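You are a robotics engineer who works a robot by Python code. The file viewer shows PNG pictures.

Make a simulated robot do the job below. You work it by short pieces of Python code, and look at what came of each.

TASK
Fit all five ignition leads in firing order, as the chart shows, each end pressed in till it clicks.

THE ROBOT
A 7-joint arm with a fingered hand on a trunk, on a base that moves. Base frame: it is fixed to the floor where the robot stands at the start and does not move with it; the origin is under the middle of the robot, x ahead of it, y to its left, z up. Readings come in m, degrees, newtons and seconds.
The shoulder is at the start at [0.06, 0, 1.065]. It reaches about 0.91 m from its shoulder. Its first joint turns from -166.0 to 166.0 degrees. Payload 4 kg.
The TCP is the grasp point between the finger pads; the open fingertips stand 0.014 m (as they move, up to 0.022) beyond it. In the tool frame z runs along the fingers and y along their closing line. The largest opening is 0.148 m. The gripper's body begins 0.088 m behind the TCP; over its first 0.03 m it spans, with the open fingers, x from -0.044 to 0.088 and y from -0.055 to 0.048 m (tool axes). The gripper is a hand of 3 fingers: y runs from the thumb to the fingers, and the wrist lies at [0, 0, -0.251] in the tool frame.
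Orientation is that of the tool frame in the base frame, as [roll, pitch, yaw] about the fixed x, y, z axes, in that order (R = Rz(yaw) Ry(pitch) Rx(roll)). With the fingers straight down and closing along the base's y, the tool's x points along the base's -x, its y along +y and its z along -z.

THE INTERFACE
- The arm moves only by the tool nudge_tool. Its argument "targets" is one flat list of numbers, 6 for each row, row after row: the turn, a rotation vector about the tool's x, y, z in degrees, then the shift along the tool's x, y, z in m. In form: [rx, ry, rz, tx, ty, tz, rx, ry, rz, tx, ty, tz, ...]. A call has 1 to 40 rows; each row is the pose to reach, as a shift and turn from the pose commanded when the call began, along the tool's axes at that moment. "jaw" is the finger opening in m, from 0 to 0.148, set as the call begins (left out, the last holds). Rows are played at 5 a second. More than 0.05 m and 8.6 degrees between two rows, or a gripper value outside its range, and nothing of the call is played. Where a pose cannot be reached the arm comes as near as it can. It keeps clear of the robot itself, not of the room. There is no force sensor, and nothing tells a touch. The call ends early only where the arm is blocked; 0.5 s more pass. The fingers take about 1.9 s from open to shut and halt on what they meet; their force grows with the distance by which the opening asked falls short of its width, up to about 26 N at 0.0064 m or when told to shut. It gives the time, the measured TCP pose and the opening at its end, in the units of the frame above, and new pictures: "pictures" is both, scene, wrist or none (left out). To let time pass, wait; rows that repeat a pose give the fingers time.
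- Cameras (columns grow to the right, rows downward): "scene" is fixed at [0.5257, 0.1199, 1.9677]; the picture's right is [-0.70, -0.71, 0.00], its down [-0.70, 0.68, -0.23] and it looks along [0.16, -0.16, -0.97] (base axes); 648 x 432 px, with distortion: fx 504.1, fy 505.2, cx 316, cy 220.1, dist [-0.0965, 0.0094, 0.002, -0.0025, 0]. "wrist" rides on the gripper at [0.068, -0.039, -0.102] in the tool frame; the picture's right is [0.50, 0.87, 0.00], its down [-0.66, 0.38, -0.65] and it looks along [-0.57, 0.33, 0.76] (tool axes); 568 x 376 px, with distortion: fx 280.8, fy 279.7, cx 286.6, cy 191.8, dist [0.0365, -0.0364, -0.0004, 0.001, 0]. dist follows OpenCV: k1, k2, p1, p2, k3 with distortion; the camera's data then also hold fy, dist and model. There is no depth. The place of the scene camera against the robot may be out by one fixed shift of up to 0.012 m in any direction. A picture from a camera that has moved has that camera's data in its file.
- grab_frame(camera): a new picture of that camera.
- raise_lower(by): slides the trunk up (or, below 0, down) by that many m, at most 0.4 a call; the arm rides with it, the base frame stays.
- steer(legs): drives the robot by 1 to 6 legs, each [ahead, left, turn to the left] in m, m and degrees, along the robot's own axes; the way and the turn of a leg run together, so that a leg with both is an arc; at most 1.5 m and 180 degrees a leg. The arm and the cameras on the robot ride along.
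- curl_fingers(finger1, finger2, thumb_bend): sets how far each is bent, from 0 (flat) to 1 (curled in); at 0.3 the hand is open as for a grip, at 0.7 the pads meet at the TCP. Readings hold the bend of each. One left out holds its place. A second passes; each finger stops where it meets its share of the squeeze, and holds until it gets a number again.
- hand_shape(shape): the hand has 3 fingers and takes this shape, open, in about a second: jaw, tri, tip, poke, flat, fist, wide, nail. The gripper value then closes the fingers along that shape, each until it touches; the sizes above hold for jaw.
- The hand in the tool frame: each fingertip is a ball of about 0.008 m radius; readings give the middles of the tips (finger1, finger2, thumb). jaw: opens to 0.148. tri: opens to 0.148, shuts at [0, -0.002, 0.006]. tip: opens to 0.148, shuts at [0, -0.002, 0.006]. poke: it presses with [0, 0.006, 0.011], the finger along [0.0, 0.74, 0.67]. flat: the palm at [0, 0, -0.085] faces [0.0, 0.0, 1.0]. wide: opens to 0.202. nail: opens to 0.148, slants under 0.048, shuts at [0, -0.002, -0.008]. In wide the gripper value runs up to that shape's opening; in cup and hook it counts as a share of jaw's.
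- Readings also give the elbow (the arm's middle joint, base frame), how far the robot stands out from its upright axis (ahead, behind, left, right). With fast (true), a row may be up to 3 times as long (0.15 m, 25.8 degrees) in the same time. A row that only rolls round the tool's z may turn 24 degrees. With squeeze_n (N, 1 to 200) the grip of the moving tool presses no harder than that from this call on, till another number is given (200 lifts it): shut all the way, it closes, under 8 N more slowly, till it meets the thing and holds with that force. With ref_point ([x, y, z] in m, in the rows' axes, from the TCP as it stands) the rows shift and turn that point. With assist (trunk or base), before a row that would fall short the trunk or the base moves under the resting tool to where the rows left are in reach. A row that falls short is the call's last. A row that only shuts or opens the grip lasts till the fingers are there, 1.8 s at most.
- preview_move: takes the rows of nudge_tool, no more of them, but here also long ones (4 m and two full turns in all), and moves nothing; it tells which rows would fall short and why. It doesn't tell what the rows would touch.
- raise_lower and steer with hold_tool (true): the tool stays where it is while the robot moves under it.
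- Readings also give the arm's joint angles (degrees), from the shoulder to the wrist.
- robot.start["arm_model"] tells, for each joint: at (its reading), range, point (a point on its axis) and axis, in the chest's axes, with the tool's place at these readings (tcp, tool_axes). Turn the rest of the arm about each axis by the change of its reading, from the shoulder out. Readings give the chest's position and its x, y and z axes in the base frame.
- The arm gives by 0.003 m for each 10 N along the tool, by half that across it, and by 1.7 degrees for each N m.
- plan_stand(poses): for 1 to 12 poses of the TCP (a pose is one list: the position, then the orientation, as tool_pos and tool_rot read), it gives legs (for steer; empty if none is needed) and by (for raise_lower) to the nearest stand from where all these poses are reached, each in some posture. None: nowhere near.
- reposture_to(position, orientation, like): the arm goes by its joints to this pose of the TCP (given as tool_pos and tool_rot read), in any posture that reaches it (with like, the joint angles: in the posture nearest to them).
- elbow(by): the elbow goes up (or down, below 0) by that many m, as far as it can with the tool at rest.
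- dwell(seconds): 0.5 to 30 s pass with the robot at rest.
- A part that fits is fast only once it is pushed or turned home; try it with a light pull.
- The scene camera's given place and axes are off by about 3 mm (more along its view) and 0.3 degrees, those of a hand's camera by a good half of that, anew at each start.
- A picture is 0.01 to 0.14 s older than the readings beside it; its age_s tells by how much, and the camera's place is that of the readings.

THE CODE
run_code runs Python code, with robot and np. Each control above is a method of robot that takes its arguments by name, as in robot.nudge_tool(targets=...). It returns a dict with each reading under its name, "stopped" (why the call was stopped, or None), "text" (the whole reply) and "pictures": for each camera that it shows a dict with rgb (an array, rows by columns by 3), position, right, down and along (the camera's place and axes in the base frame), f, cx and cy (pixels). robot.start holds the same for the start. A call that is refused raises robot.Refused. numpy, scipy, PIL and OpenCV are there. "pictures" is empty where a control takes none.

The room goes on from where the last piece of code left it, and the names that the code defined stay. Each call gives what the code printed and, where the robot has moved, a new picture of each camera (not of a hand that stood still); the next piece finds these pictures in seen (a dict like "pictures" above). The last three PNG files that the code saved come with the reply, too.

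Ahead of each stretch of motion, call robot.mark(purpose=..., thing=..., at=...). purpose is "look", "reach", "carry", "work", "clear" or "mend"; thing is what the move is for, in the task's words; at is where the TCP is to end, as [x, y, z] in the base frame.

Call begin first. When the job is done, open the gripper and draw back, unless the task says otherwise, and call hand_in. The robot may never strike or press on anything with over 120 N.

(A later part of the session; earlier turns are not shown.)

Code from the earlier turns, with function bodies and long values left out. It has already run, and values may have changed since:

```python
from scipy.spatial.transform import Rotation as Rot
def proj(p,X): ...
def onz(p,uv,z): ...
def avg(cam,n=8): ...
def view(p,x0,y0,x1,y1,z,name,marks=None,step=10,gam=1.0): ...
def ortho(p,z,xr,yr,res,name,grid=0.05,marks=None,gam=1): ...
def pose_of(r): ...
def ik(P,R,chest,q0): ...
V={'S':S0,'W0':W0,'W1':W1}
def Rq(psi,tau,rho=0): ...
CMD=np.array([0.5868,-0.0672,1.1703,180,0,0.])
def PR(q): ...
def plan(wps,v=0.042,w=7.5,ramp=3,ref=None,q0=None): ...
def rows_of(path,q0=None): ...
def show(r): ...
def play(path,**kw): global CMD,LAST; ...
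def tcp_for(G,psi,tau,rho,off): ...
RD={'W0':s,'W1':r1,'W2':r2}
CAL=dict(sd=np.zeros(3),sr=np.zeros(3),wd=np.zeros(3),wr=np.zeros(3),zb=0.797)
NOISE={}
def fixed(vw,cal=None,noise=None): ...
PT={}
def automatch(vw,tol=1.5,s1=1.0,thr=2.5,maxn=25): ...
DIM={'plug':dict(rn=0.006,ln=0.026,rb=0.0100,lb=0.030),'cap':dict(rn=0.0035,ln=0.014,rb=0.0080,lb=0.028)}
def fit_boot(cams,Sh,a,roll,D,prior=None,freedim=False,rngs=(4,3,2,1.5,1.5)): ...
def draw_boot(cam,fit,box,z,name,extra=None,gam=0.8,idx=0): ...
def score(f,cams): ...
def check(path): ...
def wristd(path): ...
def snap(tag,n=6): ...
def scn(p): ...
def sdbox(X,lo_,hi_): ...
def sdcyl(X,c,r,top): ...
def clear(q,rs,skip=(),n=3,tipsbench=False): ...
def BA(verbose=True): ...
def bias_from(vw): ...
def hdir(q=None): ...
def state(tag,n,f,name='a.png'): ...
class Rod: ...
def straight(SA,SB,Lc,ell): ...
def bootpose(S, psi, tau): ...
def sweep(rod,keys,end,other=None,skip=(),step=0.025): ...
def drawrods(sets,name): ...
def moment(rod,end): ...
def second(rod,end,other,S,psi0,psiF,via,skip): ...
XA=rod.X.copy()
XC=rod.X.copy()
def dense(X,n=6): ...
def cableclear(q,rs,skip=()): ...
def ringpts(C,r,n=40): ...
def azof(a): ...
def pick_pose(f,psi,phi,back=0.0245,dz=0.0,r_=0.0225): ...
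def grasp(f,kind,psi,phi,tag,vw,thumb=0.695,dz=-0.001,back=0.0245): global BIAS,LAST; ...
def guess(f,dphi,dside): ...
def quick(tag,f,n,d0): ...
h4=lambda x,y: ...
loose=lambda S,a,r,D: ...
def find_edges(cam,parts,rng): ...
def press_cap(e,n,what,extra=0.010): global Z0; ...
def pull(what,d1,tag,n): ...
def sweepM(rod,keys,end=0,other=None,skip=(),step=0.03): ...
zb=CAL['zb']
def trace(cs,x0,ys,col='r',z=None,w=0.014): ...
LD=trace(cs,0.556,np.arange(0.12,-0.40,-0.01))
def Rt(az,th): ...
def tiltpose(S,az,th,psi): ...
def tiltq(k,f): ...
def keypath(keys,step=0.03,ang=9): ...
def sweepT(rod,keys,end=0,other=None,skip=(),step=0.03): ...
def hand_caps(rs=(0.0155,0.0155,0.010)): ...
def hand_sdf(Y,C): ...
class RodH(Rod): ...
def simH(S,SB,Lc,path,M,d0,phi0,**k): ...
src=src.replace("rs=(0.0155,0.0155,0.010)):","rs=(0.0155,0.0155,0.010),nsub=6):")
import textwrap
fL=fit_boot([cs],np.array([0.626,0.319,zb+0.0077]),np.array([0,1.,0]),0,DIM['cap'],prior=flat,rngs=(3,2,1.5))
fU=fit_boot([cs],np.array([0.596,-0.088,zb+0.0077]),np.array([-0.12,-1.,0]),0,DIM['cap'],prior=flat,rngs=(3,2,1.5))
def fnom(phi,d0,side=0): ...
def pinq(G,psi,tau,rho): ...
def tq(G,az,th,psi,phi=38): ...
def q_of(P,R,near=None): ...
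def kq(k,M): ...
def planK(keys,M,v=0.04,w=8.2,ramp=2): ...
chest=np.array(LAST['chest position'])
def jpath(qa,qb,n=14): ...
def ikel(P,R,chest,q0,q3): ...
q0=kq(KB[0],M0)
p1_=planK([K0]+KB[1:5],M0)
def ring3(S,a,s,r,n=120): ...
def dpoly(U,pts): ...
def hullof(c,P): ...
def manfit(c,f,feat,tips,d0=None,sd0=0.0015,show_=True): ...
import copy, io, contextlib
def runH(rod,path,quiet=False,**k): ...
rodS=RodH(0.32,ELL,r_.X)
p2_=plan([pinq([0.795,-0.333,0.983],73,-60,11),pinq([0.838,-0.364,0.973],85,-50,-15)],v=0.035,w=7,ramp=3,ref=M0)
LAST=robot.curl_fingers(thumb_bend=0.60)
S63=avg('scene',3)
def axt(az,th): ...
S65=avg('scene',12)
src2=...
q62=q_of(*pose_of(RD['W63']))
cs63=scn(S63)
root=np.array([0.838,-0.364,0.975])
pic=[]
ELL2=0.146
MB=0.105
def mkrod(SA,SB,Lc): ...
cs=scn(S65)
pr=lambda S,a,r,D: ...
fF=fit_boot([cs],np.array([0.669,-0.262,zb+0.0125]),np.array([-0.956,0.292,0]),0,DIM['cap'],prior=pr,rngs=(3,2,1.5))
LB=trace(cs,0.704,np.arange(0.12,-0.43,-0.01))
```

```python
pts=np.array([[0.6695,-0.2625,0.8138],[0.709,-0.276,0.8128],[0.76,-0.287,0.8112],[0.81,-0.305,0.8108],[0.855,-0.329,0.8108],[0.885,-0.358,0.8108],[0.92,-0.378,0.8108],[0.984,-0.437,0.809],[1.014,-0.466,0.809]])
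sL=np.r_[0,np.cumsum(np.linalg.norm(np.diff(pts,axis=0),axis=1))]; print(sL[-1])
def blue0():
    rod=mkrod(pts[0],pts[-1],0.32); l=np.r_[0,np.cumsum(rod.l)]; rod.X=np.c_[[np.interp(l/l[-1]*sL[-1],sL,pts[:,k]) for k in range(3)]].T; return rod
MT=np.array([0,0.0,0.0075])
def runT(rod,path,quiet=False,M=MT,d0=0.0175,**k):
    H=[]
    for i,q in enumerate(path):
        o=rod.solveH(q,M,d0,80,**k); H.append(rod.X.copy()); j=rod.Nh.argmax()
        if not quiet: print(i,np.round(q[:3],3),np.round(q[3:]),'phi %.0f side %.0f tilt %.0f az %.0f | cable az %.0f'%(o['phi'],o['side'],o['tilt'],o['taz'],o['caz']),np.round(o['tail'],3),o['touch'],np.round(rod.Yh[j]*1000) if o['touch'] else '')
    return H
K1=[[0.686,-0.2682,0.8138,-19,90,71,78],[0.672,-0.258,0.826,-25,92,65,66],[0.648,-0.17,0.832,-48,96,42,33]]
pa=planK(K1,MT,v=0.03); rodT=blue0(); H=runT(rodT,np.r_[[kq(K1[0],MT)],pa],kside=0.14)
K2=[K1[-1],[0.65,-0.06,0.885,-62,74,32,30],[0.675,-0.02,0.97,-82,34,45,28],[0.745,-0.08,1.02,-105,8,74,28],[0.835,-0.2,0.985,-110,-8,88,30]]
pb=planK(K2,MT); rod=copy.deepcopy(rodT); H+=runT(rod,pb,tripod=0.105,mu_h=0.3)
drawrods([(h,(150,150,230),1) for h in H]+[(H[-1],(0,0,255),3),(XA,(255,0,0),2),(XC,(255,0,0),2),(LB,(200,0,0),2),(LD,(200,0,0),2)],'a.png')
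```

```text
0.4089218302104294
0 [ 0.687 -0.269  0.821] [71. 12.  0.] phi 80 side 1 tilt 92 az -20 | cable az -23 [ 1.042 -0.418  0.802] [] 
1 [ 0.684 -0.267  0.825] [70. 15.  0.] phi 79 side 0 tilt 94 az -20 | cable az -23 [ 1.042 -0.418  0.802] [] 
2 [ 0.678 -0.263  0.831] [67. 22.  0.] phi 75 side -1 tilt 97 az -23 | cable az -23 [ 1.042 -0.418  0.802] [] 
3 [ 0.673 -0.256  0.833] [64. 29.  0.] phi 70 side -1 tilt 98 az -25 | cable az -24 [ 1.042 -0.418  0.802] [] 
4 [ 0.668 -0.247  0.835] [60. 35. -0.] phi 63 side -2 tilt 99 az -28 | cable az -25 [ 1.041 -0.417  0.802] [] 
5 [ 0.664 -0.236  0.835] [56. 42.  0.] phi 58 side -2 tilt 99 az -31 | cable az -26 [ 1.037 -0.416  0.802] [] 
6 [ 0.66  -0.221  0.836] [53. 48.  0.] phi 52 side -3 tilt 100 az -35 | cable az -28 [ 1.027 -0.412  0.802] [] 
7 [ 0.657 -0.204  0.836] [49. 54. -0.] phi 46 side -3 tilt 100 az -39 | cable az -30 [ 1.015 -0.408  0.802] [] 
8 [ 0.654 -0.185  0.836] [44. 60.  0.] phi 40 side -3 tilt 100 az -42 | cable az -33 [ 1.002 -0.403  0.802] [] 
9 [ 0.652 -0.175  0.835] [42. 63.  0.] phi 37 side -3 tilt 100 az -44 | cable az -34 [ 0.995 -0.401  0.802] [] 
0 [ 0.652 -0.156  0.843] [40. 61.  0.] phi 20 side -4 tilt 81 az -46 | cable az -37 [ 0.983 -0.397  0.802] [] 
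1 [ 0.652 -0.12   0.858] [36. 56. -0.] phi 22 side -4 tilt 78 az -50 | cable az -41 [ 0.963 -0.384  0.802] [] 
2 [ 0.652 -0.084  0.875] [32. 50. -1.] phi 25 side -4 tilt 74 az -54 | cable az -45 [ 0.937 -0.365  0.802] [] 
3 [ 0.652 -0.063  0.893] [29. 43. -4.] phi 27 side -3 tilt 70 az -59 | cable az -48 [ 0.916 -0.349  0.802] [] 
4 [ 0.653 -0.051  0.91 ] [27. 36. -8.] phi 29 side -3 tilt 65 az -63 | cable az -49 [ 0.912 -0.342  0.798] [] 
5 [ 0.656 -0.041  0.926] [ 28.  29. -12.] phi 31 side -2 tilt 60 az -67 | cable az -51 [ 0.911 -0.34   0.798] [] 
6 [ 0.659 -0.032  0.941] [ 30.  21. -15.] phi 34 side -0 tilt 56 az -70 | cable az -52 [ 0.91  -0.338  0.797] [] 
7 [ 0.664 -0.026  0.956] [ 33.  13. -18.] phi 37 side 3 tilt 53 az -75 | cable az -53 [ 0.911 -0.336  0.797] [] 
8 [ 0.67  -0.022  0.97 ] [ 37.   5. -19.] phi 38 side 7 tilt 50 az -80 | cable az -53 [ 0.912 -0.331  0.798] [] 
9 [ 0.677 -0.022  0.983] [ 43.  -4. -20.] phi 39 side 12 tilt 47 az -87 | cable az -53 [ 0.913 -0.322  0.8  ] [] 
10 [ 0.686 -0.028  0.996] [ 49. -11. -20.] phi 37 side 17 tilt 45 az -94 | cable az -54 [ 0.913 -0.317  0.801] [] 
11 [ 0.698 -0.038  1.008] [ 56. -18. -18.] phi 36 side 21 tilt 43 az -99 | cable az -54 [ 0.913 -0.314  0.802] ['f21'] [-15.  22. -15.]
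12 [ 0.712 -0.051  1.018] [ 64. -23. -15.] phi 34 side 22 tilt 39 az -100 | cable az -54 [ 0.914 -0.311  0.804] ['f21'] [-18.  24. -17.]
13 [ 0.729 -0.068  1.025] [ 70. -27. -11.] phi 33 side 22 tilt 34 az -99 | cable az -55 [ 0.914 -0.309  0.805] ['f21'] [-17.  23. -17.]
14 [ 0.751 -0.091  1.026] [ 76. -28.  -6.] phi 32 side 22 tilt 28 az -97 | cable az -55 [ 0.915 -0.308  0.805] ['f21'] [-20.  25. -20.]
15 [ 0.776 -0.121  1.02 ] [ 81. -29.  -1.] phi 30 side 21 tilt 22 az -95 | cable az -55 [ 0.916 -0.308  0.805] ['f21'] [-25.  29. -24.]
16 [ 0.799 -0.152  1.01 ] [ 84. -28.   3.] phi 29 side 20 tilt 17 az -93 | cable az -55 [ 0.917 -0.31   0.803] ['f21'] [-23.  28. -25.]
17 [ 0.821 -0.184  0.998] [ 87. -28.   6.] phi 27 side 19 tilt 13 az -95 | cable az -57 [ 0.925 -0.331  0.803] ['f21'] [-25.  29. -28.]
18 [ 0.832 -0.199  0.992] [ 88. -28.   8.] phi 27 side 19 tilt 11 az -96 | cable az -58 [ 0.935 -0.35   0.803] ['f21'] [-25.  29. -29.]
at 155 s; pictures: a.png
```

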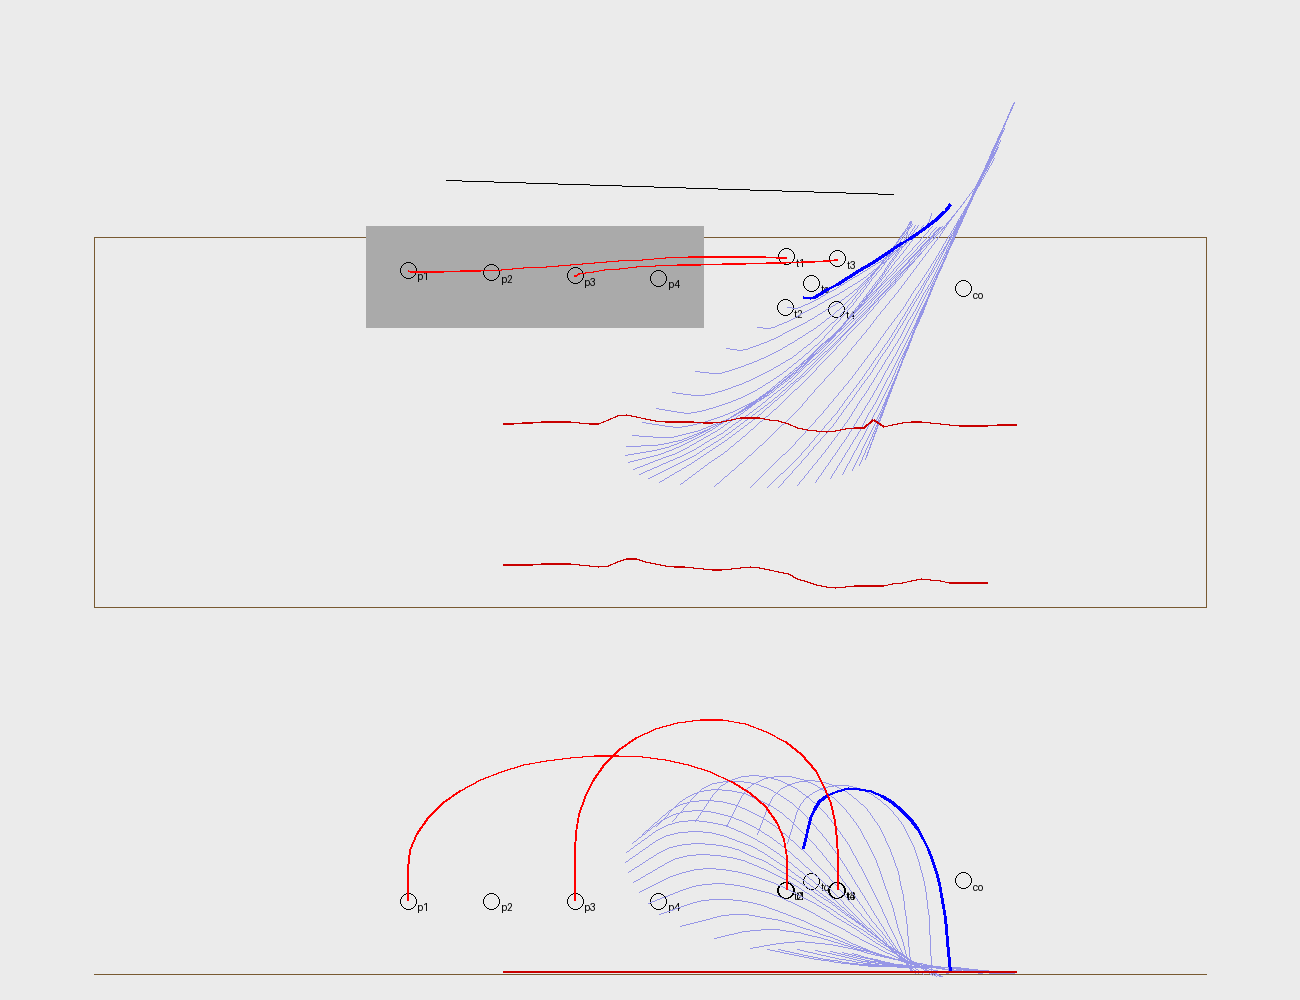

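```python
def env2(s,X):
    D=[X[:,2]-0.8045,sdbox(X,(-0.056,-0.05,0),(0.056,0.312,0.8975)),sdcyl(X,PT['tc'],0.052,0.893),sdcyl(X,PT['co'],0.026,0.897),sdcyl(X,PT['co'],0.0107,0.924)]
    return np.min(D,0)-0.0035
RodH.env=env2
K1=[[0.686,-0.2682,0.8138,-19,90,71,78],[0.668,-0.26,0.826,-22,92,68,66],[0.605,-0.195,0.832,-36,96,54,33]]
pa=planK(K1,MT,v=0.03); rodT=blue0(); H=runT(rodT,np.r_[[kq(K1[0],MT)],pa[1::2],pa[-1:]],quiet=True,kside=0.14)
K2=[K1[-1],[0.585,-0.08,0.845,-50,102,45,28],[0.60,0.04,0.875,-60,102,75,26],[0.625,0.06,0.92,-66,84,118,26],[0.66,0.02,0.985,-76,45,130,28],[0.71,-0.08,1.035,-100,14,112,32],[0.785,-0.21,1.02,-110,-6,92,36],[0.838,-0.208,0.975,-110,-10,88,32]]
pb=planK(K2,MT); rod=copy.deepcopy(rodT); H+=runT(rod,pb,tripod=0.105,mu_h=0.3); rodU=copy.deepcopy(rod)
drawrods([(h,(150,150,230),1) for h in H]+[(H[-1],(0,0,255),3),(XA,(255,0,0),2),(XC,(255,0,0),2),(LB,(200,0,0),2),(LD,(200,0,0),2)],'a.png')
def jtrack(path,seed,q3s=(0,30),dz=0):
    for q3 in q3s:
        qq=np.array(seed,float); qq[2]=q3; qq[0]+=0.8*q3; out=[]
        for q in path:
            qq,e=ikel(*PR(q),chest+[0,0,dz],qq,q3); out.append(np.r_[qq,e])
        out=np.array(out); print('q3',q3,'max q4',out[:,3].max().round(),'err',out[:,7].max().round(1),'\n q1',np.round(out[::2,0]),'\n q5',np.round(out[::2,4]),'\n q6',np.round(out[::2,5]),'\n q7',np.round(out[::2,6]))
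jtrack(np.r_[pa,pb],[30,50,0,80,10,80,80]); print(wristd(np.r_[pa,pb]))
```

```text
0 [ 0.606 -0.18   0.837] [52. 65. -0.] phi 19 side -2 tilt 84 az -36 | cable az -30 [ 0.963 -0.385  0.806] [] 
1 [ 0.597 -0.142  0.84 ] [46. 70. -1.] phi 18 side -3 tilt 87 az -41 | cable az -35 [ 0.934 -0.372  0.806] ['palm'] [  9.  44. -88.]
2 [ 0.591 -0.104  0.844] [41. 73. -3.] phi 18 side -3 tilt 91 az -46 | cable az -39 [ 0.909 -0.358  0.806] ['palm'] [  9.  44. -88.]
3 [ 0.59  -0.065  0.851] [37. 75. -8.] phi 18 side -3 tilt 92 az -50 | cable az -44 [ 0.887 -0.343  0.806] ['palm'] [  8.  44. -88.]
4 [ 0.591 -0.033  0.856] [ 32.  75. -15.] phi 18 side -2 tilt 93 az -55 | cable az -47 [ 0.869 -0.33   0.806] ['palm'] [  6.  45. -89.]
5 [ 0.593 -0.01   0.861] [ 29.  76. -22.] phi 18 side -1 tilt 94 az -59 | cable az -50 [ 0.856 -0.319  0.806] ['palm'] [  2.  45. -89.]
6 [0.596 0.009 0.866] [ 26.  78. -29.] phi 18 side 1 tilt 95 az -62 | cable az -53 [ 0.845 -0.309  0.806] ['palm'] [ -1.  45. -88.]
7 [0.599 0.024 0.871] [ 22.  79. -37.] phi 18 side 2 tilt 96 az -65 | cable az -55 [ 0.837 -0.301  0.806] ['palm'] [ -4.  45. -88.]
8 [0.602 0.033 0.876] [ 18.  81. -44.] phi 18 side 3 tilt 98 az -68 | cable az -56 [ 0.832 -0.295  0.806] ['palm'] [ -7.  45. -88.]
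9 [0.604 0.038 0.882] [ 14.  82. -52.] phi 17 side 4 tilt 99 az -71 | cable az -57 [ 0.828 -0.292  0.806] ['palm'] [-10.  44. -88.]
10 [0.607 0.042 0.887] [ 11.  83. -59.] phi 17 side 5 tilt 100 az -73 | cable az -58 [ 0.825 -0.288  0.806] ['palm'] [-15.  43. -88.]
11 [0.61  0.046 0.893] [  9.  84. -67.] phi 16 side 7 tilt 100 az -75 | cable az -59 [ 0.823 -0.286  0.805] ['palm'] [-20.  41. -88.]
12 [0.613 0.048 0.899] [  9.  83. -75.] phi 15 side 9 tilt 101 az -77 | cable az -59 [ 0.821 -0.283  0.805] [] 
13 [0.617 0.051 0.905] [ 15.  75. -83.] phi 15 side 10 tilt 100 az -76 | cable az -60 [ 0.819 -0.282  0.805] ['f22', 'f23'] [-23.  30. -73.]
14 [0.621 0.052 0.913] [108. -20. -87.] phi 15 side 10 tilt 97 az -76 | cable az -61 [ 0.817 -0.28   0.804] ['f22', 'f23'] [-24.  30. -73.]
15 [0.627 0.052 0.924] [150. -62. -80.] phi 16 side 10 tilt 93 az -76 | cable az -62 [ 0.816 -0.279  0.804] ['f22', 'f23'] [-24.  30. -72.]
16 [0.632 0.049 0.936] [150. -63. -72.] phi 16 side 9 tilt 87 az -76 | cable az -62 [ 0.816 -0.278  0.804] ['f22', 'f23'] [-25.  30. -72.]
17 [0.638 0.043 0.948] [147. -60. -64.] phi 17 side 9 tilt 80 az -77 | cable az -62 [ 0.815 -0.277  0.805] ['f22'] [-28.  32. -75.]
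18 [0.643 0.035 0.961] [144. -58. -56.] phi 17 side 9 tilt 73 az -77 | cable az -63 [ 0.814 -0.276  0.805] ['f22'] [-29.  33. -74.]
19 [0.649 0.026 0.973] [142. -55. -49.] phi 18 side 9 tilt 66 az -78 | cable az -63 [ 0.81  -0.271  0.806] ['f22'] [-31.  33. -72.]
20 [0.657 0.016 0.986] [139. -52. -41.] phi 19 side 9 tilt 59 az -80 | cable az -64 [ 0.802 -0.259  0.807] ['f22'] [-32.  33. -71.]
21 [0.665 0.002 1.   ] [135. -49. -34.] phi 20 side 10 tilt 52 az -83 | cable az -65 [ 0.793 -0.247  0.807] ['f22'] [-34.  34. -68.]
22 [ 0.674 -0.017  1.015] [130. -47. -27.] phi 21 side 11 tilt 45 az -87 | cable az -66 [ 0.783 -0.238  0.808] ['f22'] [-33.  34. -62.]
23 [ 0.684 -0.038  1.028] [124. -44. -21.] phi 22 side 11 tilt 39 az -92 | cable az -69 [ 0.772 -0.238  0.814] ['f22'] [-34.  35. -59.]
24 [ 0.695 -0.062  1.038] [117. -42. -16.] phi 22 side 12 tilt 34 az -98 | cable az -75 [ 0.762 -0.265  0.834] ['f22'] [-35.  35. -58.]
25 [ 0.71  -0.09   1.041] [111. -39. -11.] phi 22 side 12 tilt 28 az -105 | cable az -77 [ 0.769 -0.294  0.847] ['f22'] [-36.  35. -56.]
26 [ 0.725 -0.126  1.039] [106. -37.  -6.] phi 23 side 13 tilt 24 az -110 | cable az -77 [ 0.783 -0.328  0.85 ] ['f22'] [-37.  36. -53.]
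27 [ 0.74  -0.162  1.037] [101. -36.  -2.] phi 24 side 14 tilt 20 az -115 | cable az -76 [ 0.799 -0.361  0.85 ] ['f22'] [-38.  37. -49.]
28 [ 0.759 -0.196  1.032] [ 96. -35.   2.] phi 24 side 15 tilt 16 az -123 | cable az -76 [ 0.819 -0.391  0.849] ['f21', 'f22'] [-38.  37. -46.]
29 [ 0.791 -0.209  1.021] [ 91. -33.   7.] phi 26 side 18 tilt 13 az -120 | cable az -73 [ 0.86  -0.407  0.83 ] ['f21', 'f22'] [-36.  36. -35.]
30 [ 0.82  -0.208  0.995] [ 89. -30.   9.] phi 26 side 18 tilt 10 az -116 | cable az -72 [ 0.892 -0.404  0.808] ['f21', 'f22'] [-32.  33. -34.]
31 [ 0.834 -0.207  0.981] [ 88. -29.  10.] phi 26 side 18 tilt 9 az -110 | cable az -71 [ 0.912 -0.413  0.807] ['f21'] [-32.  33. -33.]
q3 0 max q4 124.0 err 0.0 
 q1 [26. 26. 26. 27. 27. 26. 23. 22. 22. 23. 23. 22. 22. 23. 23. 23. 23. 22. 23. 16.] 
 q5 [-2. -1.  1.  7. 11. 24. 37. 47. 56. 62. 66. 69. 70. 69. 67. 65. 59. 47. 31. -0.] 
 q6 [ 65.  85. 101. 112. 113. 107.  98.  93.  92.  93.  93.  92.  87.  80.  72.  61.  48.  37.  28.  25.] 
 q7 [ -5.  -2.   2.   6.   9.  11.   2. -14. -31. -48. -65. -80. -90. -96. -98. -95. -85. -70. -53. -17.]
q3 30 max q4 124.0 err 0.0 
 q1 [44. 42. 40. 40. 41. 44. 45. 45. 46. 48. 48. 48. 48. 48. 49. 50. 51. 50. 49. 39.] 
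 q5 [-27. -24. -21. -14.  -9.   5.  18.  28.  37.  43.  49.  53.  56.  58.  58.  59.  55.  41.  15. -30.] 
 q6 [ 69.  88. 104. 113. 113. 102.  88.  80.  76.  73.  72.  71.  69.  65.  61.  54.  45.  34.  26.  28.] 
 q7 [ 11.  12.  15.  21.  25.  30.  20.   3. -15. -34. -52. -69. -81. -88. -92. -91. -82. -66. -40.   7.]
[0.552 0.573 0.591 0.605 0.615 0.62  0.621 0.62  0.611 0.591 0.568 0.542 0.519 0.501 0.485 0.472 0.461 0.451 0.443 0.435 0.429 0.424 0.419 0.412
 0.404 0.398 0.392 0.388 0.385 0.381 0.377 0.376 0.379 0.389 0.401 0.415 0.433 0.456 0.482 0.496]
at 155 s; pictures: a.png
```

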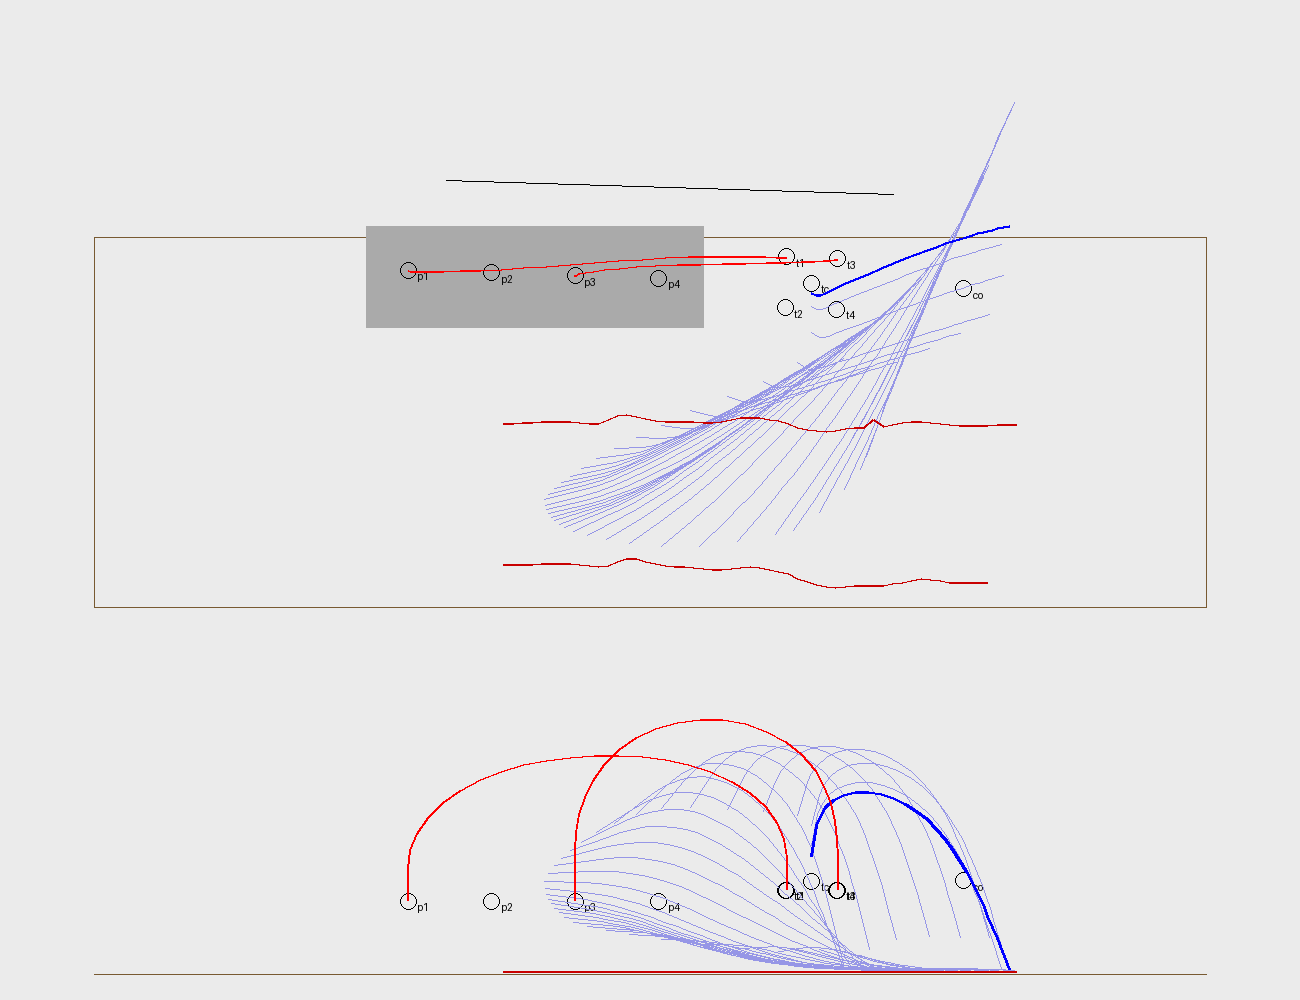

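```python
K2=[K1[-1],[0.585,-0.08,0.845,-50,100,45,28],[0.60,0.03,0.875,-60,100,75,26],[0.625,0.05,0.92,-66,82,118,26],[0.66,0.01,0.99,-76,45,128,30],[0.705,-0.09,1.05,-100,14,105,44],[0.78,-0.225,1.045,-110,-4,86,50],[0.82,-0.228,0.995,-110,-8,86,45],[0.84,-0.206,0.972,-110,-10,88,34]]
pb=planK(K2,MT)
rod0=copy.deepcopy(rodT); H0=runT(rod0,pb[:18],quiet=True,tripod=0.105,mu_h=0.3)
for mu in (0.1,0.6):
    rod=copy.deepcopy(rod0); print('mu',mu); H=runT(rod,pb[18:],tripod=0.105,mu_h=mu)
    ext=[tcp_for([0.852,-0.204,z],88,ta,ro,MT) for z,ta,ro in((0.962,-28,11),(0.958,-25,12),(0.957,-22,13))]
    H+=runT(rod,ext,tripod=0.105,mu_h=mu)
drawrods([(h,(150,150,230),1) for h in H0+H]+[(H[-1],(0,0,255),3),(XA,(255,0,0),2),(XC,(255,0,0),2),(LB,(200,0,0),2),(LD,(200,0,0),2)],'a.png')
rsT=(0.0157,)*3
print([ (clear(q,rsT,skip=('tc',),n=2),cableclear(q,rsT)[0]) for q in ext]); print(sorted([clear(q,rsT,n=1)[0] for q in np.r_[pa,pb]])[:5])
```

```text
mu 0.1
0 [0.647 0.02  0.972] [140. -54. -52.] phi 20 side 12 tilt 70 az -77 | cable az -62 [ 0.817 -0.281  0.805] ['f22'] [-29.  32. -61.]
1 [0.654 0.009 0.987] [137. -53. -44.] phi 21 side 12 tilt 63 az -78 | cable az -63 [ 0.812 -0.274  0.806] ['f22'] [-30.  33. -59.]
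2 [ 0.663 -0.004  1.003] [134. -51. -36.] phi 22 side 13 tilt 56 az -81 | cable az -64 [ 0.803 -0.262  0.807] ['f22'] [-32.  34. -57.]
3 [ 0.67  -0.02   1.019] [128. -51. -30.] phi 23 side 14 tilt 51 az -87 | cable az -65 [ 0.793 -0.252  0.807] ['f22'] [-34.  34. -54.]
4 [ 0.676 -0.038  1.034] [122. -51. -25.] phi 24 side 14 tilt 47 az -94 | cable az -68 [ 0.775 -0.247  0.808] ['f22'] [-36.  35. -51.]
5 [ 0.684 -0.057  1.046] [115. -50. -20.] phi 24 side 14 tilt 43 az -103 | cable az -76 [ 0.75 -0.26  0.82] ['f22'] [-36.  35. -51.]
6 [ 0.694 -0.08   1.053] [109. -50. -15.] phi 25 side 15 tilt 39 az -113 | cable az -87 [ 0.716 -0.29   0.837] ['f22'] [-36.  35. -50.]
7 [ 0.708 -0.11   1.055] [102. -50. -10.] phi 25 side 15 tilt 35 az -123 | cable az -94 [ 0.704 -0.321  0.849] ['f22'] [-36.  35. -50.]
8 [ 0.723 -0.147  1.054] [ 96. -49.  -6.] phi 25 side 15 tilt 32 az -133 | cable az -102 [ 0.693 -0.356  0.858] ['f22'] [-36.  35. -50.]
9 [ 0.739 -0.183  1.053] [ 91. -49.  -2.] phi 25 side 15 tilt 29 az -143 | cable az -109 [ 0.684 -0.387  0.865] ['f22'] [-36.  35. -50.]
10 [ 0.761 -0.216  1.051] [ 87. -49.   2.] phi 25 side 15 tilt 27 az -154 | cable az -115 [ 0.685 -0.414  0.873] ['f22'] [-35.  35. -50.]
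11 [ 0.792 -0.226  1.034] [ 86. -47.   6.] phi 25 side 14 tilt 23 az -160 | cable az -116 [ 0.711 -0.423  0.867] ['f22'] [-35.  35. -50.]
12 [ 0.814 -0.227  1.001] [ 86. -43.   8.] phi 25 side 14 tilt 19 az -163 | cable az -110 [ 0.756 -0.428  0.839] ['f22'] [-35.  35. -50.]
13 [ 0.832 -0.214  0.983] [ 87. -35.   9.] phi 27 side 18 tilt 12 az -133 | cable az -83 [ 0.866 -0.43   0.807] ['f21', 'f22'] [-36.  35. -34.]
14 [ 0.836 -0.205  0.978] [ 88. -31.  10.] phi 26 side 18 tilt 10 az -117 | cable az -80 [ 0.883 -0.424  0.807] ['f21', 'f22'] [-32.  34. -33.]
0 [ 0.849 -0.203  0.969] [ 88. -28.  11.] phi 26 side 18 tilt 7 az -105 | cable az -80 [ 0.893 -0.425  0.807] ['f21', 'f22'] [-32.  33. -33.]
1 [ 0.849 -0.202  0.965] [ 88. -25.  12.] phi 26 side 18 tilt 6 az -83 | cable az -80 [ 0.894 -0.425  0.807] ['f21'] [-32.  33. -33.]
2 [ 0.849 -0.202  0.964] [ 88. -22.  13.] phi 26 side 18 tilt 6 az -57 | cable az -79 [ 0.896 -0.425  0.806] ['f21'] [-31.  33. -33.]
mu 0.6
0 [0.647 0.02  0.972] [140. -54. -52.] phi 18 side 9 tilt 68 az -80 | cable az -63 [ 0.814 -0.279  0.806] ['f22'] [-31.  33. -73.]
1 [0.654 0.009 0.987] [137. -53. -44.] phi 18 side 9 tilt 61 az -82 | cable az -64 [ 0.804 -0.267  0.806] ['f22'] [-31.  33. -72.]
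2 [ 0.663 -0.004  1.003] [134. -51. -36.] phi 19 side 9 tilt 54 az -87 | cable az -66 [ 0.787 -0.254  0.807] ['f22'] [-32.  33. -72.]
3 [ 0.67  -0.02   1.019] [128. -51. -30.] phi 19 side 8 tilt 49 az -95 | cable az -72 [ 0.756 -0.245  0.808] ['f22'] [-32.  33. -71.]
4 [ 0.676 -0.038  1.034] [122. -51. -25.] phi 20 side 8 tilt 44 az -104 | cable az -85 [ 0.704 -0.258  0.823] ['f22'] [-32.  33. -71.]
5 [ 0.684 -0.057  1.046] [115. -50. -20.] phi 20 side 9 tilt 41 az -114 | cable az -93 [ 0.684 -0.28   0.845] ['f22'] [-33.  33. -71.]
6 [ 0.694 -0.08   1.053] [109. -50. -15.] phi 21 side 9 tilt 38 az -124 | cable az -101 [ 0.661 -0.3    0.863] ['f22'] [-33.  33. -70.]
7 [ 0.708 -0.11   1.055] [102. -50. -10.] phi 21 side 9 tilt 34 az -135 | cable az -110 [ 0.643 -0.322  0.876] ['f22'] [-33.  33. -70.]
8 [ 0.723 -0.147  1.054] [ 96. -49.  -6.] phi 21 side 9 tilt 32 az -145 | cable az -119 [ 0.626 -0.345  0.883] ['f22'] [-33.  33. -70.]
9 [ 0.739 -0.183  1.053] [ 91. -49.  -2.] phi 22 side 9 tilt 30 az -155 | cable az -127 [ 0.615 -0.362  0.888] ['f22'] [-33.  33. -70.]
10 [ 0.761 -0.216  1.051] [ 87. -49.   2.] phi 22 side 10 tilt 28 az -166 | cable az -136 [ 0.61  -0.377  0.896] ['f22'] [-33.  33. -70.]
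11 [ 0.792 -0.226  1.034] [ 86. -47.   6.] phi 22 side 10 tilt 25 az -173 | cable az -138 [ 0.636 -0.381  0.889] ['f22'] [-33.  33. -70.]
12 [ 0.814 -0.227  1.001] [ 86. -43.   8.] phi 22 side 10 tilt 21 az -177 | cable az -135 [ 0.667 -0.388  0.866] ['f22'] [-33.  33. -70.]
13 [ 0.832 -0.214  0.983] [ 87. -35.   9.] phi 21 side 9 tilt 14 az 177 | cable az -124 [ 0.721 -0.397  0.859] ['f22'] [-33.  33. -70.]
14 [ 0.836 -0.205  0.978] [ 88. -31.  10.] phi 20 side 8 tilt 11 az 172 | cable az -110 [ 0.773 -0.405  0.855] ['f22'] [-33.  33. -69.]
0 [ 0.849 -0.203  0.969] [ 88. -28.  11.] phi 19 side 8 tilt 9 az 160 | cable az -99 [ 0.823 -0.41   0.848] ['f22'] [-33.  34. -68.]
1 [ 0.849 -0.202  0.965] [ 88. -25.  12.] phi 19 side 11 tilt 6 az 166 | cable az -74 [ 0.911 -0.399  0.822] ['f22'] [-35.  36. -56.]
2 [ 0.849 -0.202  0.964] [ 88. -22.  13.] phi 22 side 16 tilt 3 az -92 | cable az -58 [ 0.971 -0.393  0.807] ['f21', 'f22'] [-34.  36. -41.]
[([(11.4, 'boot t1', 'f10'), (15.7, 'boot t3', 'f20')], (7.3, 'C', 'f20')), ([(9.2, 'boot t1', 'f10'), (13.2, 'boot t3', 'f20')], (6.2, 'A', 'f10')), ([(8.0, 'boot t1', 'f10'), (12.5, 'boot t3', 'f20')], (4.8, 'C', 'f21'))]
[(13.6, 'co', 'wrist'), (14.1, 'bench', 'th0'), (17.9, 'co', 'wrist'), (18.6, 'bench', 'f22'), (18.8, 'bench', 'f22')]
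at 155 s; pictures: a.png
```

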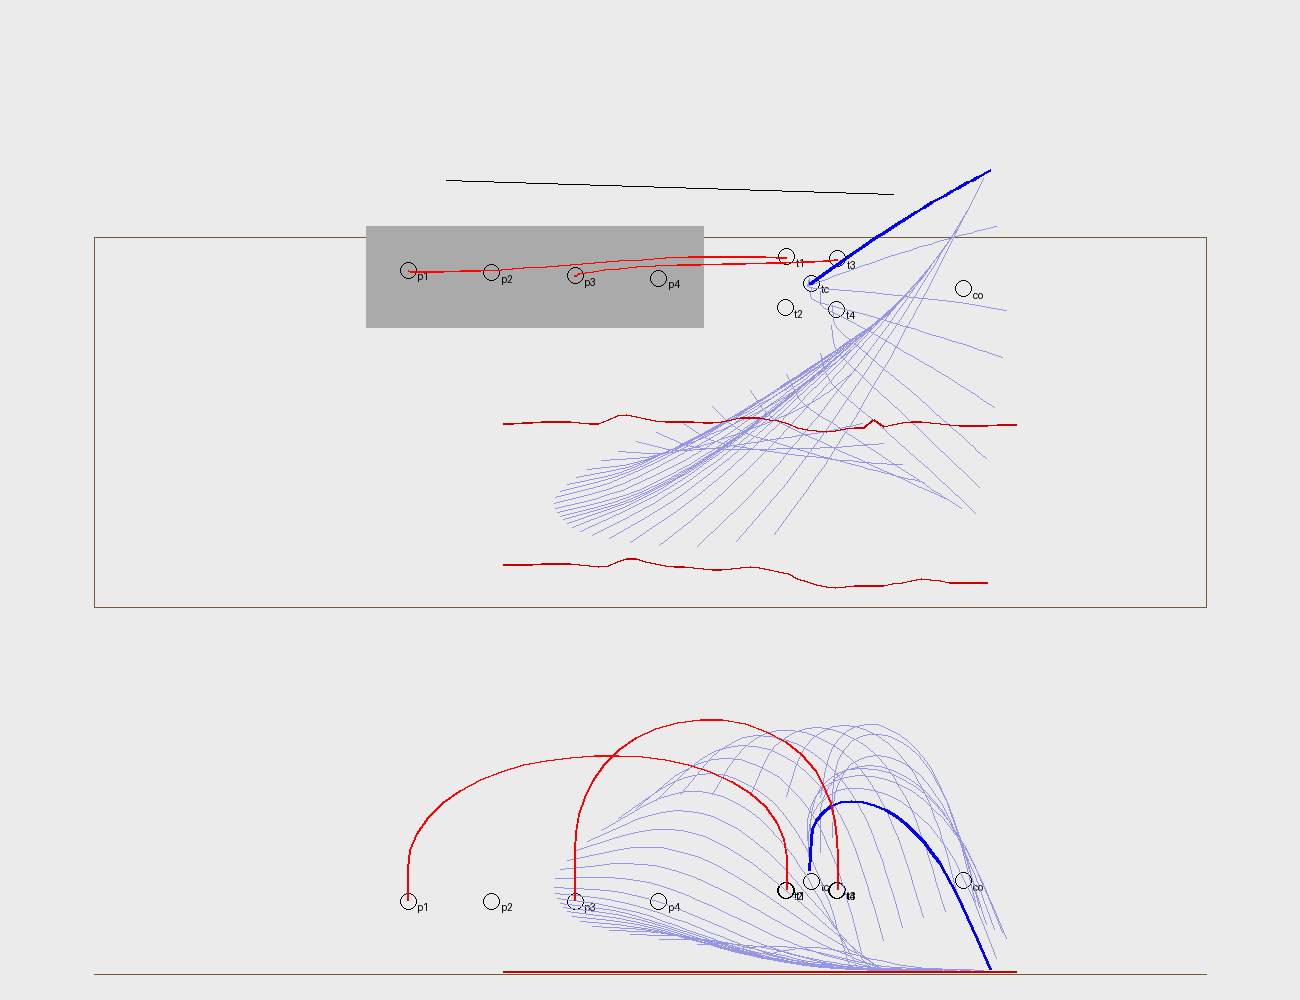

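```python
K1=[[0.686,-0.2682,0.8138,-19,90,73,78],[0.66,-0.252,0.826,-24,92,66,69],[0.598,-0.15,0.832,-43,95,47,35]]
pa=planK(K1,MT,v=0.04); K2[0]=K1[-1]; K2[1]=[0.588,-0.06,0.846,-52,100,47,28]
K2[-2:]=[[0.832,-0.212,0.985,-110,-8,84,42]]
pb=planK(K2,MT)
hov=tcp_for([0.686,-0.268,0.85],73,12,0,[0,0.007,0.007])
pth=plan([[0.785,-0.35,0.965,80,-28,-11],[0.705,-0.285,0.905,75,0,-2],hov],v=0.04,w=8)
print(len(pth),len(pa),len(pb),sorted([clear(q,(0.035,)*3,n=1)[0] for q in pth[1:]])[:4],clear(CMD,(0.011,0.011,0.0275)))
print(sorted([clear(q,(0.0157,0.0157,0.035),n=1)[0] for q in pa])[:4],sorted([clear(q,rsT,n=1)[0] for q in pb])[:4])
allp=np.r_[pth[2::3],[hov],[kq(K1[0],MT)],pa[1::2],pa[-1:],pb[1::2],pb[-1:]]; print(len(allp))
print(robot.preview_move(targets=rows_of(allp))['text'])
```

```text
9 8 31 [(39.3, 'co', 'f20'), (50.2, 'bench', 'th0'), (55.1, 'co', 'f20'), (59.4, 'bench', 'th0')] [(12.2, 'co', 'th0'), (25.2, 'coilb', 'th0'), (99.8, 'dist', 'th0')]
[(19.9, 'bench', 'th0'), (21.9, 'bench', 'f12'), (24.7, 'bench', 'f12'), (30.3, 'bench', 'f12')] [(17.2, 'bench', 'f22'), (18.4, 'bench', 'f22'), (19.6, 'bench', 'f22'), (19.8, 'bench', 'f22')]
26
would fall short: row 1, 2, 3, 4, 5, 6, 7, 8, 9, 10, 11, 12, 13, 14, 25, 26 (row 1: joint 3, 5 at its end (1 is at the shoulder); short by 0.066 m and 15.0 degrees; another posture of the arm reaches the last pose; with assist the robot looks for a place from which the rows are in reach)
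fingertips at the last pose, as now bent (base frame): [[0.837, -0.203, 0.989], [0.835, -0.221, 0.99], [0.81, -0.212, 0.969]]
at 155 s; pictures: scene, wrist
```

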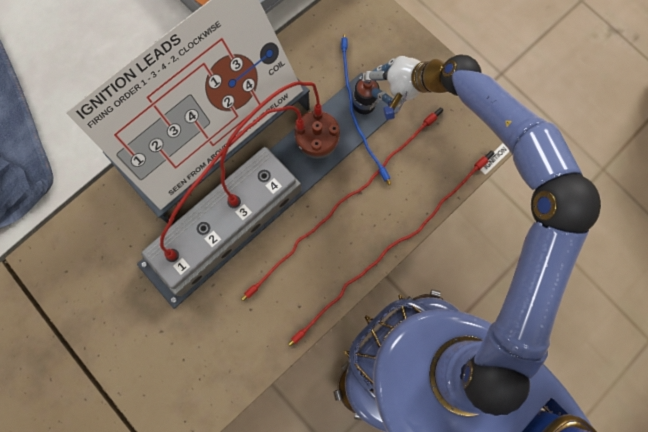

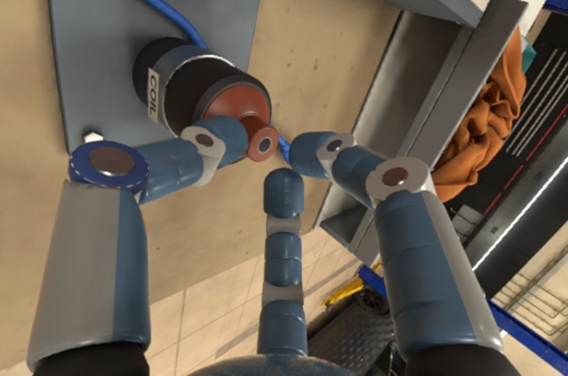

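```python
ret=plan([[0.805,-0.358,0.975,79,-44,-13],[0.755,-0.34,1.02,74,-48,-8]],v=0.03,w=6,ramp=2); check(ret)
print(sorted([clear(q,(0.035,)*3,n=1)[0] for q in ret[1:]])[:3],[clear(q,(0.011,0.011,0.0275),n=1)[0] for q in ret[:2]])
qa=np.array(LAST['joint angles'])
for q in ret:
    qa,e=ikel(*PR(q),chest,qa,-146)
print(np.round(qa),e)
hv=hov.copy(); hv[2]=0.97
qb,e=ik(*PR(hv),chest,np.array([26,40,0,85,0,60,-5.])); print(np.round(qb,1),e); jpath(qa,qb,12)
print(np.round(hv,4),Rot.from_matrix(Rq(*hv[3:])).as_euler('xyz',degrees=True))
```

```text
5 every row is in reach
[(49.0, 'co', 'th0'), (74.4, 'co', 'th0'), (100.6, 'co', 'th0')] [(22.2, 'co', 'th0'), (46.2, 'co', 'f20')]
[-112.  -22. -146.  112. -120.  -13.  104.] 4.270409921655817e-13
[25.9 35.4  0.  79.5 -1.9 76.9 -8.2] 0.0006813946036848072
0.0 [  0.76  -0.34   1.02  74.   -48.    -8.  ] elbow [ 0.33 -0.19  1.37] [(112.2, 'co', 'th0')] (133.1, 'C', 'f10')
0.09 [  0.76  -0.39   1.12  67.51 -59.79  -1.29] elbow [ 0.3  -0.17  1.38] [(190.2, 'co', 'th0')] (188.2, 'C', 'f11')
0.18 [  0.75  -0.42   1.21  59.39 -68.29   4.99] elbow [ 0.28 -0.14  1.39] [(279.8, 'co', 'th0')] (224.0, 'C', 'cam')
0.27 [  0.73  -0.43   1.28  51.07 -73.44  10.73] elbow [ 0.27 -0.11  1.4 ] [(345.0, 'boot t3', 'cam')] (252.8, 'C', 'cam')
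0.36 [  0.71  -0.43   1.32  43.78 -74.98  16.31] elbow [ 0.28 -0.07  1.4 ] [(367.6, 'boot t3', 'cam')] (267.0, 'C', 'cam')
0.45 [  0.71  -0.42   1.32  38.69 -72.52  22.14] elbow [ 0.3  -0.05  1.4 ] [(366.1, 'boot t3', 'cam')] (260.7, 'C', 'cam')
0.55 [  0.71  -0.41   1.3   37.02 -65.49  28.14] elbow [ 0.33 -0.03  1.4 ] [(342.3, 'boot t3', 'cam')] (236.9, 'C', 'cam')
0.64 [  0.71  -0.39   1.24  40.12 -53.1   33.22] elbow [ 0.36 -0.03  1.39] [(303.2, 'boot t3', 'cam')] (204.1, 'C', 'cam')
0.73 [  0.71  -0.38   1.17  48.43 -35.42  34.96] elbow [ 0.39 -0.04  1.37] [(249.7, 'co', 'f10')] (174.6, 'C', 'cam')
0.82 [  0.7   -0.35   1.08  59.29 -15.58  30.4 ] elbow [ 0.42 -0.07  1.36] [(184.6, 'co', 'f10')] (153.1, 'C', 'f11')
0.91 [ 0.69 -0.32  1.01 68.05  1.17 18.35] elbow [ 0.44 -0.1   1.34] [(144.0, 't4', 'f11')] (136.0, 'C', 'f11')
1.0 [ 0.68 -0.27  0.97 73.   12.    0.  ] elbow [ 0.45 -0.15  1.32] [(115.9, 't4', 'f11')] (133.6, 'C', 'palm')
[ 0.6808 -0.2664  0.97   73.     12.      0.    ] [-168.    0.   73.]
at 155 s; pictures: scene, wrist
```

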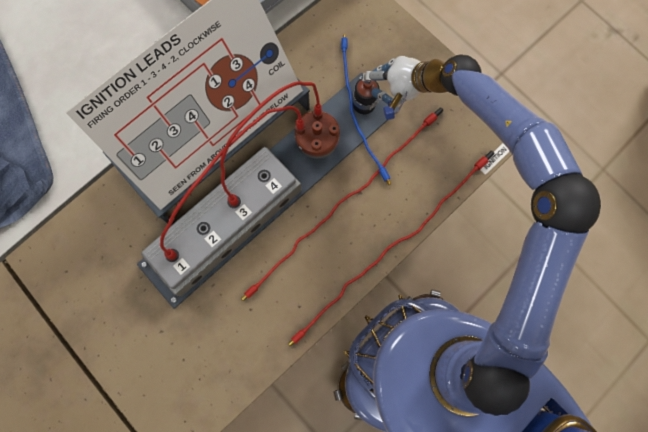

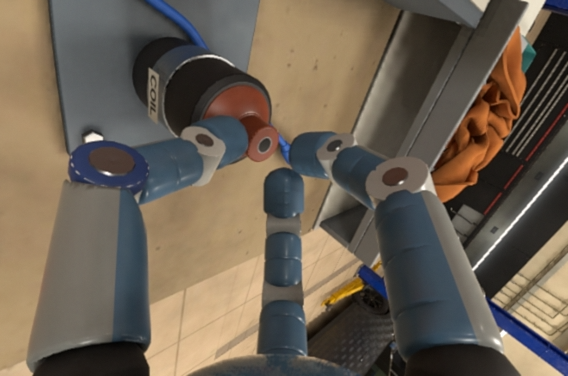

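```python
hv=np.array([0.70,-0.29,1.0,73,-24,0.])
qb,e=ik(*PR(hv),chest,np.array([26,20,0,110,0,30,-5.])); print(np.round(qb,1),e); jpath(qa,qb,9)
```

```text
[ 32.1  15.    1.3 109.2   9.8  32.7 -21. ] 0.0014059467509724116
0.0 [  0.76  -0.34   1.02  74.   -48.    -8.  ] elbow [ 0.33 -0.19  1.37] [(112.2, 'co', 'th0')] (133.1, 'C', 'f10')
0.12 [  0.75  -0.37   1.11  69.57 -59.    -4.4 ] elbow [ 0.29 -0.17  1.38] [(181.9, 'co', 'th0')] (179.4, 'C', 'f10')
0.25 [  0.74  -0.39   1.18  64.07 -65.44   0.69] elbow [ 0.26 -0.14  1.39] [(253.4, 'co', 'th0')] (223.3, 'C', 'cam')
0.38 [  0.72  -0.4    1.22  59.07 -67.12   6.4 ] elbow [ 0.26 -0.11  1.4 ] [(295.5, 'co', 'th0')] (238.6, 'C', 'cam')
0.5 [  0.71  -0.39   1.22  56.15 -63.95  12.01] elbow [ 0.26 -0.08  1.4 ] [(300.9, 'co', 'th0')] (237.7, 'C', 'cam')
0.62 [  0.71  -0.38   1.19  56.62 -56.02  16.22] elbow [ 0.29 -0.07  1.4 ] [(272.5, 'co', 'th0')] (224.3, 'C', 'f11')
0.75 [  0.7   -0.36   1.13  60.76 -44.44  16.82] elbow [ 0.31 -0.07  1.4 ] [(221.5, 'co', 'f10')] (188.6, 'C', 'f11')
0.88 [  0.7   -0.33   1.06  66.96 -32.31  11.58] elbow [ 0.34 -0.08  1.39] [(171.3, 'co', 'f10')] (159.9, 'C', 'f11')
1.0 [  0.7   -0.29   1.    73.   -24.     0.  ] elbow [ 0.35 -0.11  1.38] [(130.9, 't4', 'f10')] (145.0, 'C', 'f11')
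at 155 s; pictures: none, as the robot has not moved
```

```python
hv=np.array([0.72,-0.305,1.04,73,-36,0.])
qb,e=ik(*PR(hv),chest,np.array([30,12,0,110,0,20,-5.])); print(np.round(qb,1),e)
robot.mark(purpose='mend',thing='coil lead, cap end',at=[0.686,-0.268,0.82])
r=play(ret,jaw=0.054)
try:
    LAST=robot.reposture_to(position=[float(x) for x in hv[:3]],orientation=[float(x) for x in Rot.from_matrix(Rq(*hv[3:])).as_euler('xyz',degrees=True)],like=[float(x) for x in qb]); CMD=hv.copy(); show(LAST); print(LAST['text'][:300])
    pth=plan([[0.70,-0.28,0.93,73,-6,0],hov],v=0.04,w=8)
    allp=np.r_[pth[2::3],[hov],[kq(K1[0],MT)],pa,pb[1::2],pb[-1:]]
    print(robot.preview_move(targets=rows_of(allp))['text'])
except robot.Refused as ex: print('refused',ex)
```

```text
[ 36.1  11.1   3.5 112.   21.9  23.5 -33.4] 0.003896448177223519
t 156.8 stopped None pos [ 0.7543 -0.3405  1.0199] err mm [-0.7 -0.5 -0.1] rot err [-0.1   0.03  0.1 ] open 0.0532 bend [0.55, 0.55, 0.55] 
 tips [[0.0292, 0.0179, 0.0063], [-0.0291, 0.017, 0.0059], [-0.0002, -0.0349, 0.0062]] 
 q [-100.8, -26.3, -131.3, 112.0, -148.2, -8.2, 128.2] chest [0.1905, -0.0499, 1.0645]
t 160.9 stopped None pos [ 0.7203 -0.3044  1.041 ] err mm [0.3 0.6 1. ] rot err [-0.18 -0.26  0.1 ] open 0.0536 bend [0.55, 0.55, 0.55] 
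 tips [[0.0292, 0.0179, 0.0063], [-0.0309, 0.0175, 0.0056], [-0.0002, -0.0349, 0.0062]] 
 q [34.9, 11.0, 2.1, 112.1, 22.9, 23.4, -34.4] chest [0.1905, -0.0498, 1.0641]
t: 160.9
tool_pos: [0.7203, -0.3044, 1.041]
tool_rot: [143.7, 0.1, 73.1]
opening: 0.0536
shape: jaw
bend: [0.55, 0.55, 0.55]
fingertips: [[0.0292, 0.0179, 0.0063], [-0.0309, 0.0175, 0.0056], [-0.0002, -0.0349, 0.0062]]
joint angles: [34.9, 11.0, 2.1, 112.1, 22.9, 23.4, -34.4]
elbow: [0.3332, -0.1043
every row is in reach
fingertips at the last pose, as now bent (base frame): [[0.848, -0.182, 0.994], [0.841, -0.242, 1.001], [0.804, -0.212, 0.964]]
at 161 s; pictures: scene, wrist
```

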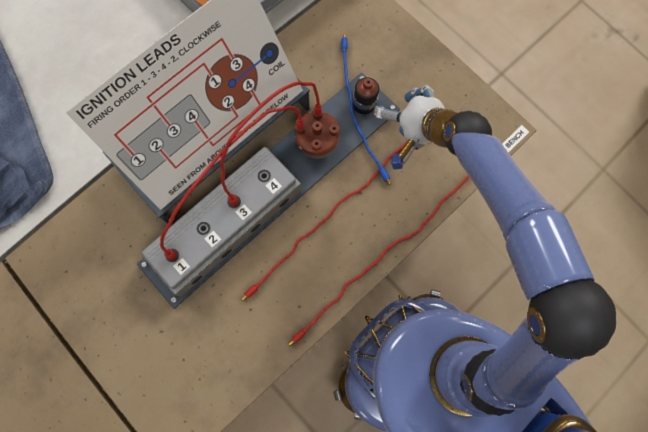

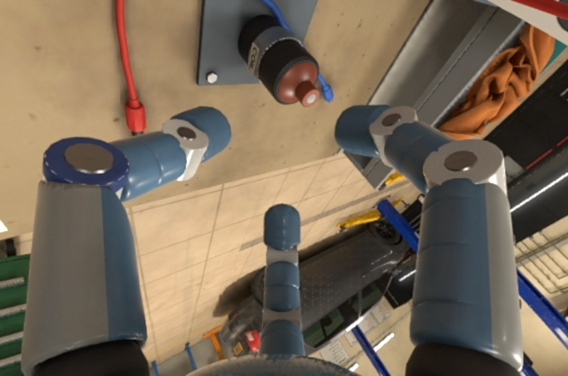

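```python
hov=tcp_for([0.686,-0.268,0.842],73,12,0,[0,0.007,0.007])
pth=plan([[0.70,-0.28,0.93,73,-6,0],hov],v=0.04,w=8)
r=play(pth)
snap('W67',8); S67=avg('scene',8); V['S67']=S67
n=automatch('W67',tol=4); print('matched',n); BA(False); n=automatch('W67',tol=1.5); print(n); BA(False); print(NOISE['W67']*1000)
cw=fixed('W67'); cs=scn(S65)
pr=lambda S,a,r,D:[(a[2]-0.0)/0.15,r/20,(S[2]-CAL['zb']-0.0125)/0.004]
best=None
for ro in (-15,0,15):
    f=fit_boot([cw],np.array([0.6695,-0.2625,zb+0.0125]),np.array([-0.945,0.326,0]),ro,DIM['cap'],prior=pr,rngs=(6,4,2,1.5)); sc=score(f,[cw]); print(ro,round(sc,1),f[:3],azof(f[1]),f[5][:6])
    if best is None or sc>best[0]: best=(sc,f)
f67=best[1]; u=proj(cw,f67[0]).astype(int); draw_boot(cw,f67,(u[0]-50,max(u[1]-50,0),u[0]+80,u[1]+60),8,'a.png')
```

```text
t 163.0 stopped None pos [ 0.6813 -0.2672  0.8496] err mm [ 0.5 -0.8 -0.7] rot err [-0.13  0.25 -0.1 ] open 0.0538 bend [0.55, 0.55, 0.55] 
 tips [[0.0292, 0.0179, 0.0063], [-0.0309, 0.0175, 0.0056], [-0.0002, -0.0349, 0.0062]] 
 q [21.6, 45.3, -6.4, 85.2, 2.7, 61.8, -11.0] chest [0.1906, -0.0498, 1.0641]
matched 6
6
[-0.1257  0.1426 -0.1618 -0.1488  0.1138 -0.1773]
-15 76.6 (array([ 0.6701, -0.2586,  0.8186]), array([-0.9355,  0.352 ,  0.0309]), np.float64(-8.233578797922222)) 159.38164730083375 [0.326  0.6794 1.6268 0.4065 0.8512 3.6976]
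0 71.4 (array([ 0.6696, -0.2597,  0.8157]), array([-0.9418,  0.3362,  0.0017]), np.float64(12.76708696266225)) 160.35399746568032 [0.2764 0.6484 1.505  0.2996 0.661  5.2239]
15 73.5 (array([ 0.6698, -0.2592,  0.817 ]), array([-0.94  ,  0.3408,  0.0177]), np.float64(17.94300980300389)) 160.07256318068937 [0.2937 0.6815 1.5834 0.3088 0.6704 4.8583]
at 163 s; pictures: scene, wrist, a.png
```

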